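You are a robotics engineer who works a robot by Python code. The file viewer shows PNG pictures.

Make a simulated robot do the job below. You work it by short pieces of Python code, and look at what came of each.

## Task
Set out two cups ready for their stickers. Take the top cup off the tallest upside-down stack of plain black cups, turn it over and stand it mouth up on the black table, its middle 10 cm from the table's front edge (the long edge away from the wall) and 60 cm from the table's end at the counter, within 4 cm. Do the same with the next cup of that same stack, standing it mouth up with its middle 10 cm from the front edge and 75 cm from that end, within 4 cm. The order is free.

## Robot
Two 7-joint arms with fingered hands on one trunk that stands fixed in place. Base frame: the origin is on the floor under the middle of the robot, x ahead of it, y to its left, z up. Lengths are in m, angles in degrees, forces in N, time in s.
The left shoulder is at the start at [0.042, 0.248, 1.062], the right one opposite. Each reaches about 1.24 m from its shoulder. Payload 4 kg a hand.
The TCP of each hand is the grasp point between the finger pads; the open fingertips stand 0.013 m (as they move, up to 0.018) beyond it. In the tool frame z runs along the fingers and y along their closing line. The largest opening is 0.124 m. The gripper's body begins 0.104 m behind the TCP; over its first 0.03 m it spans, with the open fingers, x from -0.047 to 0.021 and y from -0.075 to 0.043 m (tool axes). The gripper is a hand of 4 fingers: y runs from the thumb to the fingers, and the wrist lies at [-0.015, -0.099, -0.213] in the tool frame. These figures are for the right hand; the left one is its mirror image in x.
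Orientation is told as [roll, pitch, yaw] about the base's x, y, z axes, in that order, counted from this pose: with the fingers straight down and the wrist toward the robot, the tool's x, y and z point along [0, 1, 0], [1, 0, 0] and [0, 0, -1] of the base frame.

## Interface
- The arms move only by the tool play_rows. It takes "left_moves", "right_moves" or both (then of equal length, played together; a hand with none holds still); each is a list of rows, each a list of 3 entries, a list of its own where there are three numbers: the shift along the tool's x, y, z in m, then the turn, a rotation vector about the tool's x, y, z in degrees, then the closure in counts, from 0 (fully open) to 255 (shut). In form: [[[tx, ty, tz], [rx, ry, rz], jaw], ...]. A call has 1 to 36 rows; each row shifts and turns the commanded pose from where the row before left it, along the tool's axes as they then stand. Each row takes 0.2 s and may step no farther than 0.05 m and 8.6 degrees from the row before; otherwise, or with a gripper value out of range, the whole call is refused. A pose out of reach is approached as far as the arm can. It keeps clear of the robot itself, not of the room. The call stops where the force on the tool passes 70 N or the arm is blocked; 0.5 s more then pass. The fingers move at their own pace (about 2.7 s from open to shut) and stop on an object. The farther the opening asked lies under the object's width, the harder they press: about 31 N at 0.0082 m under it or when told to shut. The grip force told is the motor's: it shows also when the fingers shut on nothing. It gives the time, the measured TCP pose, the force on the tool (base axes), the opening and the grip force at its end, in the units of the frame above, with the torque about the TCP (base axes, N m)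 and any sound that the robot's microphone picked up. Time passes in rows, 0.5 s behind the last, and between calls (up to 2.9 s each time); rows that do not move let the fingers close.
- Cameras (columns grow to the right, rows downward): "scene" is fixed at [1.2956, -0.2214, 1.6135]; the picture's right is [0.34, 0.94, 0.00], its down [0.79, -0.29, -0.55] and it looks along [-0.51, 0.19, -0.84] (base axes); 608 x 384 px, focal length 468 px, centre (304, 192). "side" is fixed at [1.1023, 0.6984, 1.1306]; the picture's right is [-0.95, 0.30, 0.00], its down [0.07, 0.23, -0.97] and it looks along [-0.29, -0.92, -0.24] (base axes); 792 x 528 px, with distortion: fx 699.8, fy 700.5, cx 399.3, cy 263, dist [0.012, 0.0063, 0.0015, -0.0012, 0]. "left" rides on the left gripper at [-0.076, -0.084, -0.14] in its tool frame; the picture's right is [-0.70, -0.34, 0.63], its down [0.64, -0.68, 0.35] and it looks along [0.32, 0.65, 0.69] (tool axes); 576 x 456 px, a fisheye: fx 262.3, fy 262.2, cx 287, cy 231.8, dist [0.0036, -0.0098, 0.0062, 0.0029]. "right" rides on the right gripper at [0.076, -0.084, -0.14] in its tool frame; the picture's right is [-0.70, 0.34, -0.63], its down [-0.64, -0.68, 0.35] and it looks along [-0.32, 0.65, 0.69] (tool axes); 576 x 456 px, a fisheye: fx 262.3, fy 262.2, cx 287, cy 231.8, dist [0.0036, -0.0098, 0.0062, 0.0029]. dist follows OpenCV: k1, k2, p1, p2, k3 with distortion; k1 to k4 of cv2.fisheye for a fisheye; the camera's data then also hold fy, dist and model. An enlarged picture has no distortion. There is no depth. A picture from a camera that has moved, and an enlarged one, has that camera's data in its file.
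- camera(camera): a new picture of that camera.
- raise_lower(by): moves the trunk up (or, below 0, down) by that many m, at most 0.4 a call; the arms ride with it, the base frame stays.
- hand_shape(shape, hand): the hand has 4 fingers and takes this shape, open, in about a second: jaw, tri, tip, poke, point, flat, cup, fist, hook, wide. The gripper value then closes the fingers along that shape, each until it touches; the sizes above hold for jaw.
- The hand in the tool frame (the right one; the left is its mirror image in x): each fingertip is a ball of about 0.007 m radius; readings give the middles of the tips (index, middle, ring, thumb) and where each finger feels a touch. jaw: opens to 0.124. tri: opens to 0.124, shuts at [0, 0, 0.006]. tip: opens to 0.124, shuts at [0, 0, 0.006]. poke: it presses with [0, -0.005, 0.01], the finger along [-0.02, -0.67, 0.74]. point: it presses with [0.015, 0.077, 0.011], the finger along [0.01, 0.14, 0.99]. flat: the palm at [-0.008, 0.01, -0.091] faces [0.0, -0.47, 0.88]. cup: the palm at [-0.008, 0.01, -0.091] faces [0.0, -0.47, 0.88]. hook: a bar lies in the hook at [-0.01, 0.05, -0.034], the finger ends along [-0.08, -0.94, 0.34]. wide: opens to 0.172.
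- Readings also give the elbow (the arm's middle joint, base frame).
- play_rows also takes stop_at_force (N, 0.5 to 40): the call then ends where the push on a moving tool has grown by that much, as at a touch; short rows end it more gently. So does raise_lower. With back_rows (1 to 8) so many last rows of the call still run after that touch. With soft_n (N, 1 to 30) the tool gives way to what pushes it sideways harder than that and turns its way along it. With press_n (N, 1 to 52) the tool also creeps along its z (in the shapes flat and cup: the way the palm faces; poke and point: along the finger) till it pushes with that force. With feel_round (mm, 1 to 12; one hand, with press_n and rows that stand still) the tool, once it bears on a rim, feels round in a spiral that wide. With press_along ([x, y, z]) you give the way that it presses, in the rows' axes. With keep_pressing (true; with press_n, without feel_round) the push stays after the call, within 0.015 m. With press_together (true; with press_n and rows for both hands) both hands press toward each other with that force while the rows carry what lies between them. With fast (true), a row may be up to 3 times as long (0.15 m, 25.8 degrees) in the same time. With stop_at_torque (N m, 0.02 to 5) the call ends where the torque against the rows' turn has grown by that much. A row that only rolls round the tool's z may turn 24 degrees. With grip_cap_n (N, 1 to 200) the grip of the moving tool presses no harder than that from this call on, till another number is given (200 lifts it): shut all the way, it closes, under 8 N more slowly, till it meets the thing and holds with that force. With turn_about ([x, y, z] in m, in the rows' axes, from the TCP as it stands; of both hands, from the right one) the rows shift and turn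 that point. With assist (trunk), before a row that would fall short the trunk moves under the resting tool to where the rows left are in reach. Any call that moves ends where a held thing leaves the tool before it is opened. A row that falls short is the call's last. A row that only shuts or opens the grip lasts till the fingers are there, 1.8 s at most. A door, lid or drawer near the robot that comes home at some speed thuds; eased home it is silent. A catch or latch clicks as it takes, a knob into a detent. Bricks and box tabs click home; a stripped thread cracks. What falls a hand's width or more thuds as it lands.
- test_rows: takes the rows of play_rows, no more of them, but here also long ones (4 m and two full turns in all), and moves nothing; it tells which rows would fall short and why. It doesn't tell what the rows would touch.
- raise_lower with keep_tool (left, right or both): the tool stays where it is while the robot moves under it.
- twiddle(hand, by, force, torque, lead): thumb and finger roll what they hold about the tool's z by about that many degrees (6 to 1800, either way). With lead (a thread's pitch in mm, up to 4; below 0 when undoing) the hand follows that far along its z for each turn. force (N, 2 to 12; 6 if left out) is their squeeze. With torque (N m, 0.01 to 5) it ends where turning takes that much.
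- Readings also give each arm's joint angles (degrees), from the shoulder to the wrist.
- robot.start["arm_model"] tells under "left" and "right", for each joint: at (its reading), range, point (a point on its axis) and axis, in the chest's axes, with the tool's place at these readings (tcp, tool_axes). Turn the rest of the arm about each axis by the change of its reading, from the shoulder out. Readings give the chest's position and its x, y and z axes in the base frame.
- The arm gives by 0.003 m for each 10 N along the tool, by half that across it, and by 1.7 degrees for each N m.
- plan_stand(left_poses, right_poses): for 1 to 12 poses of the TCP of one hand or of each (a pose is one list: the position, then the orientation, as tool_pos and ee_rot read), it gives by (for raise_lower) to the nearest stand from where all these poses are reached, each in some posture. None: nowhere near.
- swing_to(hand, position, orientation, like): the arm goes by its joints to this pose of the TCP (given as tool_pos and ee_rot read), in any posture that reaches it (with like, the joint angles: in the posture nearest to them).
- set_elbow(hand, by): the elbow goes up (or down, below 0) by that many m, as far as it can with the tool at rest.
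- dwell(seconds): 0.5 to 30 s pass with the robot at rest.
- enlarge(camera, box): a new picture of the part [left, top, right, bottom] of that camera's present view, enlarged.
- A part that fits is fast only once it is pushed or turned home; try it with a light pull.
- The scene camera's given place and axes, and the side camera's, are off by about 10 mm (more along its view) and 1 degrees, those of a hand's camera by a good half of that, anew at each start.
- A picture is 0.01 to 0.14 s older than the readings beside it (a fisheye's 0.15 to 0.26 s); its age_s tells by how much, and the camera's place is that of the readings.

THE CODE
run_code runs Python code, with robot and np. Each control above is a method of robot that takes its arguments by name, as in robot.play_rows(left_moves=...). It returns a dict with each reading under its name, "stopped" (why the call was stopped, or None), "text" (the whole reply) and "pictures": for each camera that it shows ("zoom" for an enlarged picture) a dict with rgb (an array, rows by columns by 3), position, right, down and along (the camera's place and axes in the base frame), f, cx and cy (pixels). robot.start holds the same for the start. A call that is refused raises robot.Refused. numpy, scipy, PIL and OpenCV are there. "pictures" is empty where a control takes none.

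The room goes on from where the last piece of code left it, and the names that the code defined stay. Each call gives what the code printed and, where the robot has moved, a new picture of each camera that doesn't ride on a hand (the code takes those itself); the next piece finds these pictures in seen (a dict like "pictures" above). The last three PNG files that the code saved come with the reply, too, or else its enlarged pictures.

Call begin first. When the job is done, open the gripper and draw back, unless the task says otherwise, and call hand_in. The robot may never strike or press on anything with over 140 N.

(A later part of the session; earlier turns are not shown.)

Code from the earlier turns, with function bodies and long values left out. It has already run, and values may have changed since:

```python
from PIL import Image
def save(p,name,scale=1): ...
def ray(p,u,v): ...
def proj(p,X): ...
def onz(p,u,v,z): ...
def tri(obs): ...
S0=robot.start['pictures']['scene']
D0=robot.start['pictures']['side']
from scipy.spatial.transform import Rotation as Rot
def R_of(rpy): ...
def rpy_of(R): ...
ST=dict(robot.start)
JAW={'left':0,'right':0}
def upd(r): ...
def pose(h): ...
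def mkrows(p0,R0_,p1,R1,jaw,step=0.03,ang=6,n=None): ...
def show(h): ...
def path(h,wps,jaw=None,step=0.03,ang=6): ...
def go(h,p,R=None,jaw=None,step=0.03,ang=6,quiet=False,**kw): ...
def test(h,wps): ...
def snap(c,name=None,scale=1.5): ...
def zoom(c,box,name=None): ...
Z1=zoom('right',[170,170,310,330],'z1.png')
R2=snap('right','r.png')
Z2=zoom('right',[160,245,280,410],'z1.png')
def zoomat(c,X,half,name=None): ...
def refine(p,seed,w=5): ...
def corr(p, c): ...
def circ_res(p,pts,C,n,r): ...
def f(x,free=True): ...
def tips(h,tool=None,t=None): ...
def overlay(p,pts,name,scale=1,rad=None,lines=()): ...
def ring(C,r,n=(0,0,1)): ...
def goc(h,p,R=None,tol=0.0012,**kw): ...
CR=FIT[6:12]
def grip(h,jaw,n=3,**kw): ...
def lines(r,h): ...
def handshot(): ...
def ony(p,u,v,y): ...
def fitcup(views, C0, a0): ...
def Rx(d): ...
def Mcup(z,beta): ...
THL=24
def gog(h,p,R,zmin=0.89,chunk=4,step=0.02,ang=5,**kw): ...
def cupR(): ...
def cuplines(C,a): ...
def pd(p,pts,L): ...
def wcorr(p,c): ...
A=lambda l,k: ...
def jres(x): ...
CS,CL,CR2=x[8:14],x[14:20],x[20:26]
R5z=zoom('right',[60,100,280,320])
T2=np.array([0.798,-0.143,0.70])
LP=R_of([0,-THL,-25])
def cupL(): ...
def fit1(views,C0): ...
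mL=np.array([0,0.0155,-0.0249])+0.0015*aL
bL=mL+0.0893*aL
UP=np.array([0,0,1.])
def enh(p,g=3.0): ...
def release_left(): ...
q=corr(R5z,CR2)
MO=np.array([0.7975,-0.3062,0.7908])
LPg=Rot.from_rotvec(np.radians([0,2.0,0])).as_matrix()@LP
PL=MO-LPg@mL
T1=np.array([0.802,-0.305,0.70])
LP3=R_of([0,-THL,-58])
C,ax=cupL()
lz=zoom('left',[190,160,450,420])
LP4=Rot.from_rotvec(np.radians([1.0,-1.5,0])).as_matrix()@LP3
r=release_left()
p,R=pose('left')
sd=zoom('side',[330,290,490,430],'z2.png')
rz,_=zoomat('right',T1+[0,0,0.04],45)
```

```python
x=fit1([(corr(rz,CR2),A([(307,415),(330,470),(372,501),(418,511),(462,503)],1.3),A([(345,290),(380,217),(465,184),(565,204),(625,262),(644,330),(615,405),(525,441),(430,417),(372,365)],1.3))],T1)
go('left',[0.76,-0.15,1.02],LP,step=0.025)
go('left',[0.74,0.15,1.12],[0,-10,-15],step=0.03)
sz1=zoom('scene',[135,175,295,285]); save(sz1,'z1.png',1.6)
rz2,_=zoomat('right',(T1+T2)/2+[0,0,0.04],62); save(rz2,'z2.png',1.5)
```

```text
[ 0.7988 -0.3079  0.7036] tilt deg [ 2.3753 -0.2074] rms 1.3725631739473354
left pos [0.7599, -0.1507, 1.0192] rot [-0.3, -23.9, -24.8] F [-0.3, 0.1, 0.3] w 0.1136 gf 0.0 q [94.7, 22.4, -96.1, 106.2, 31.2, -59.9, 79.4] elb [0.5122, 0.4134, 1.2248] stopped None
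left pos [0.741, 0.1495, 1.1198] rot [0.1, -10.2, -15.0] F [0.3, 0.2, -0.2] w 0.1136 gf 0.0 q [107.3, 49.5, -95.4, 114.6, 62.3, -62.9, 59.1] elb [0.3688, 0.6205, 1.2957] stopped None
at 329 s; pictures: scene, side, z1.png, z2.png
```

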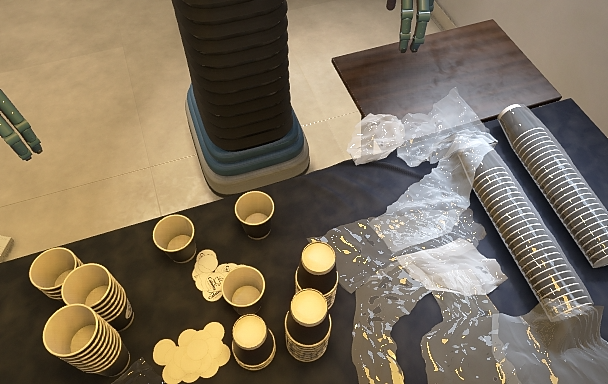

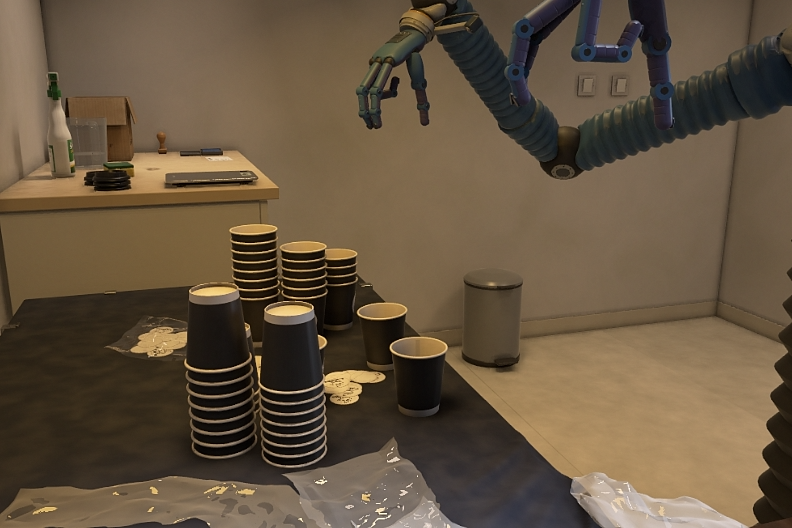

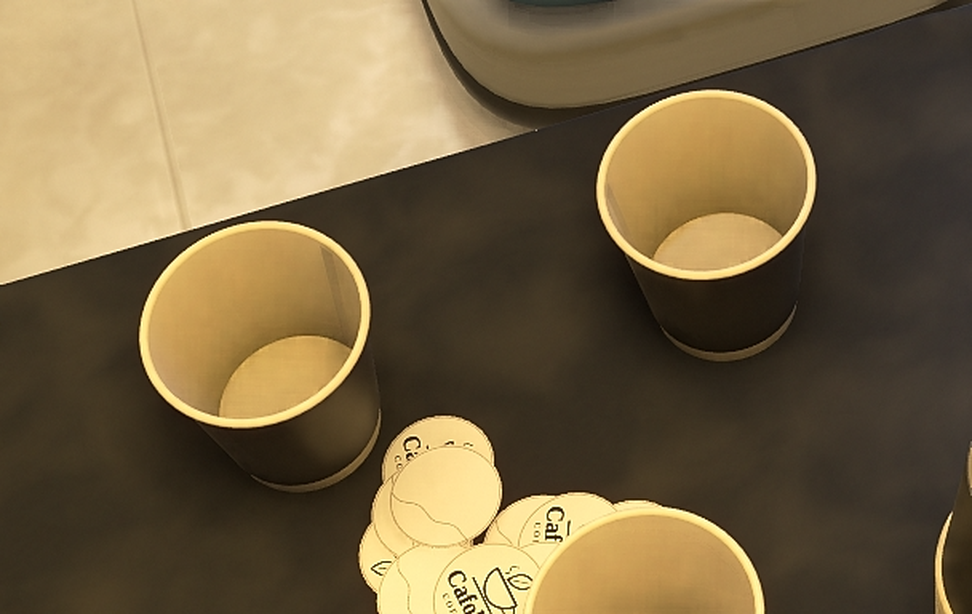

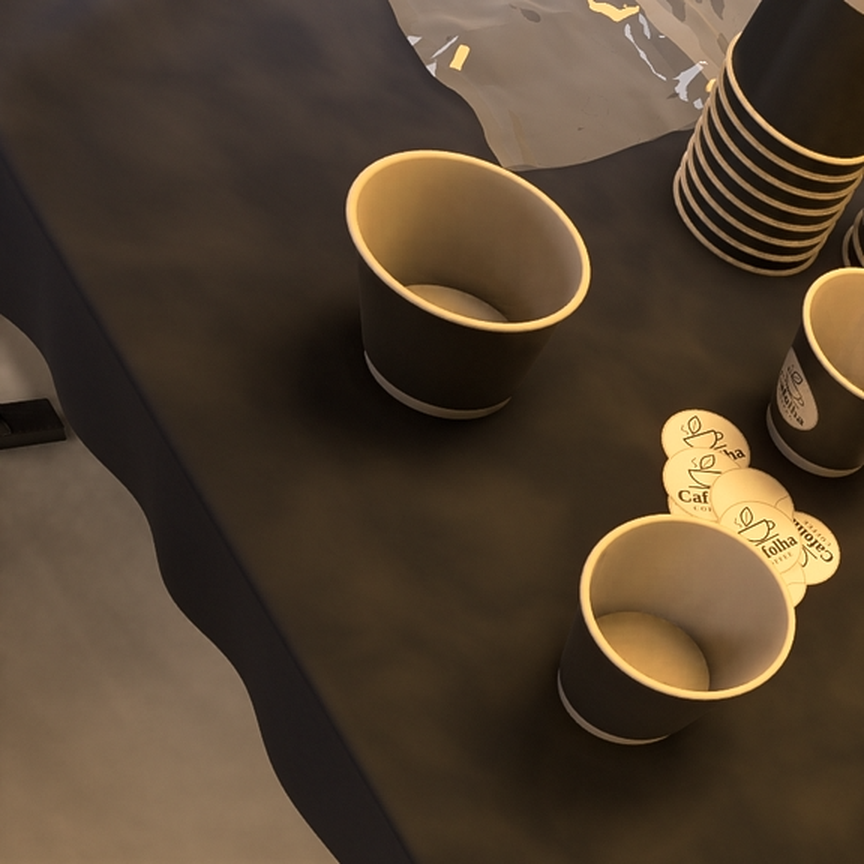

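```python
S_=wcorr(sz1,CS); R_=corr(rz2,CR2)
c1s=(S_,A([(253,478),(295,492),(345,476),(375,443),(381,418)],1.6),A([(143,338),(175,265),(265,225),(335,250),(367,312),(335,385),(245,424),(175,402)],1.6))
c2s=(S_,A([(665,334),(690,354),(725,361),(770,346),(795,315)],1.6),A([(601,188),(635,122),(712,93),(783,120),(812,178),(780,245),(700,275),(628,248)],1.6))
c1r=(R_,A([(558,680),(575,718),(610,741),(635,744),(660,740)],1.5),A([(584,592),(608,540),(670,519),(745,544),(790,620),(765,675),(700,695),(620,660)],1.5))
c2r=(R_,A([(365,355),(385,390),(425,412),(465,419),(500,409)],1.5),A([(351,207),(375,167),(430,154),(520,183),(586,270),(560,315),(500,327),(395,285)],1.5))
for nm,vs_,T,d in(('cup1',(c1s,c1r),T1,0.60),('cup2',(c2s,c2r),T2,0.75)):
    for v_ in vs_:
        x=fit1([v_],T); print('  ',nm,'from front %.3f from end %.3f (asked %.2f)'%(x[0]+0.045*x[3]-0.698,x[1]+0.045*x[4]+0.889,d))
grip('left',0,2); grip('right',0,2)
r=upd(robot.dwell(seconds=3)); show('left'); show('right')
s1=snap('scene'); d1=snap('side')
d=np.abs(s1['rgb'].astype(int)-S0['rgb'].astype(int)).sum(2); Image.fromarray(np.clip(d*2,0,255).astype(np.uint8)).resize((1216,768)).save('z1.png')
d=np.abs(d1['rgb'].astype(int)-D0['rgb'].astype(int)).sum(2); Image.fromarray(np.clip(d*2,0,255).astype(np.uint8)).save('z2.png')
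```

```text
[ 0.7982 -0.3065  0.6991] tilt deg [ 2.4726 -0.5981] rms 0.5063615046350032
   cup1 from front 0.102 from end 0.582 (asked 0.60)
[ 0.8012 -0.3056  0.6946] tilt deg [2.9445 0.0832] rms 0.38319057892759256
   cup1 from front 0.105 from end 0.583 (asked 0.60)
[ 0.7976 -0.1382  0.6947] tilt deg [-0.3771 -1.0102] rms 0.33395383861591804
   cup2 from front 0.099 from end 0.750 (asked 0.75)
[ 0.8001 -0.1383  0.6979] tilt deg [ 0.7015 -0.3387] rms 0.3228743313970035
   cup2 from front 0.103 from end 0.750 (asked 0.75)
left pos [0.7407, 0.1496, 1.1201] rot [0.1, -10.3, -15.0] F [0.3, 0.7, -0.9] w 0.1152 gf 0.1 q [107.4, 49.5, -95.4, 114.6, 62.3, -62.9, 59.1] elb [0.3688, 0.6205, 1.2957] stopped None
right pos [0.7211, -0.4698, 1.0804] rot [0.0, 0.2, 24.9] F [-0.7, 0.5, 0.5] w 0.1158 gf 0.1 q [47.9, 51.9, -14.0, 102.9, 67.4, -93.3, 0.0] elb [0.2788, -0.6499, 0.999] stopped None
at 343 s; pictures: scene, side, z1.png, z2.png
```

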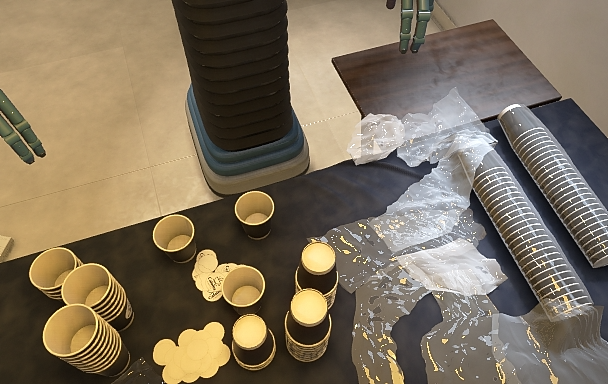

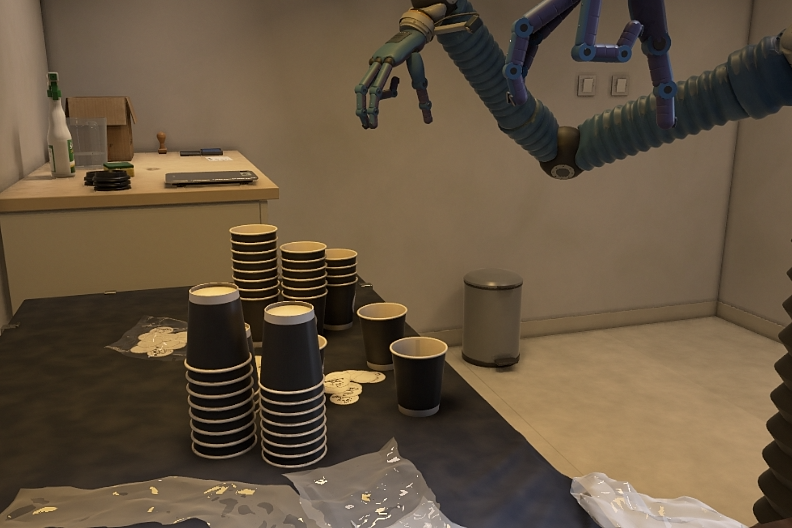

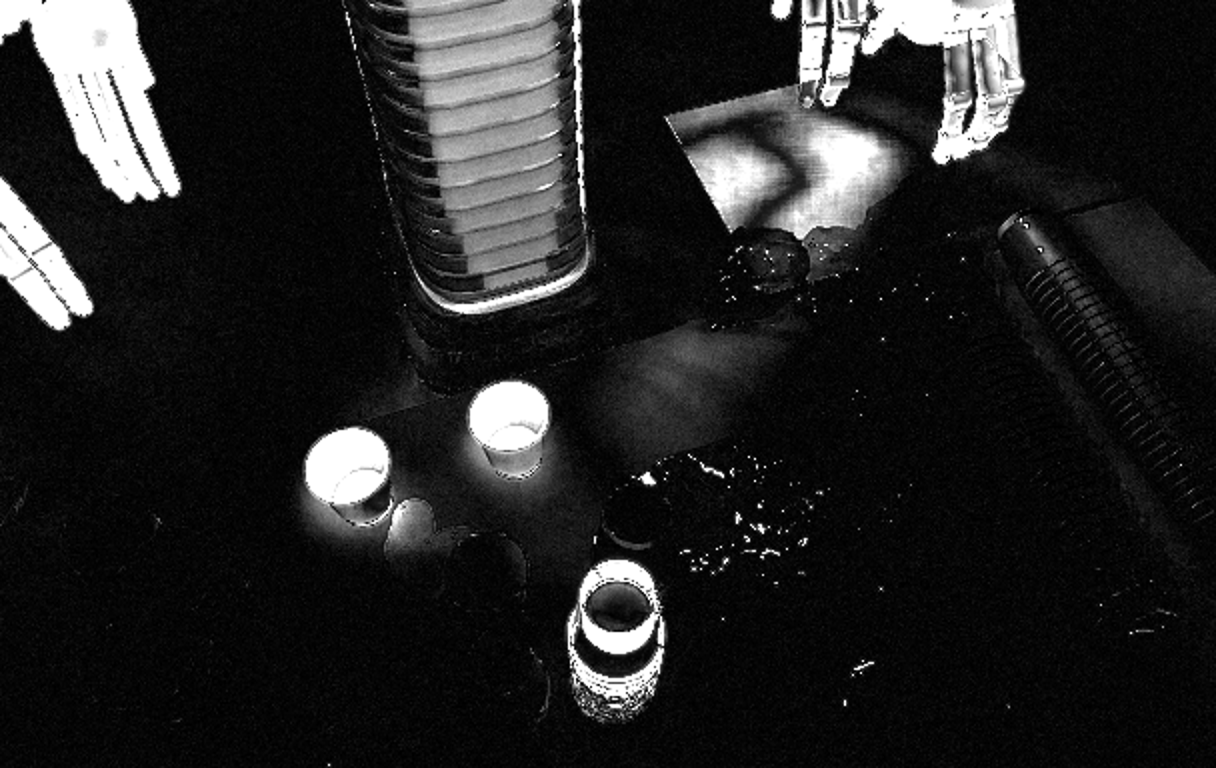

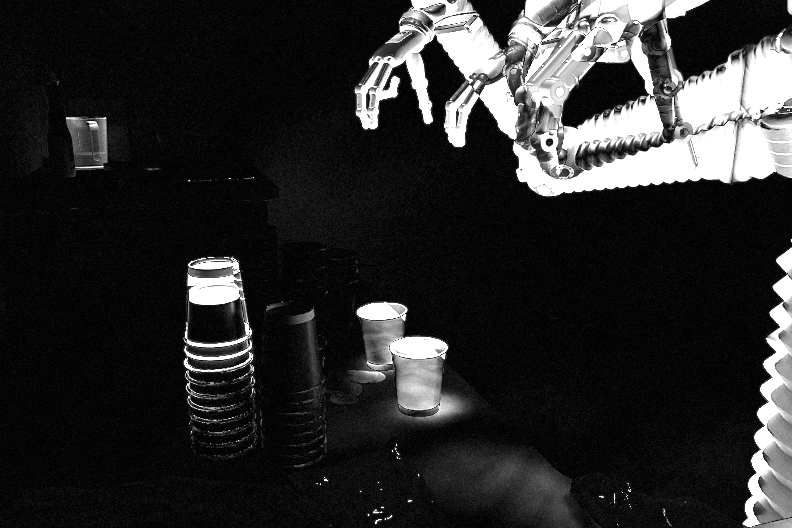

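Request:
hand_in()

```text
Handed in.
```

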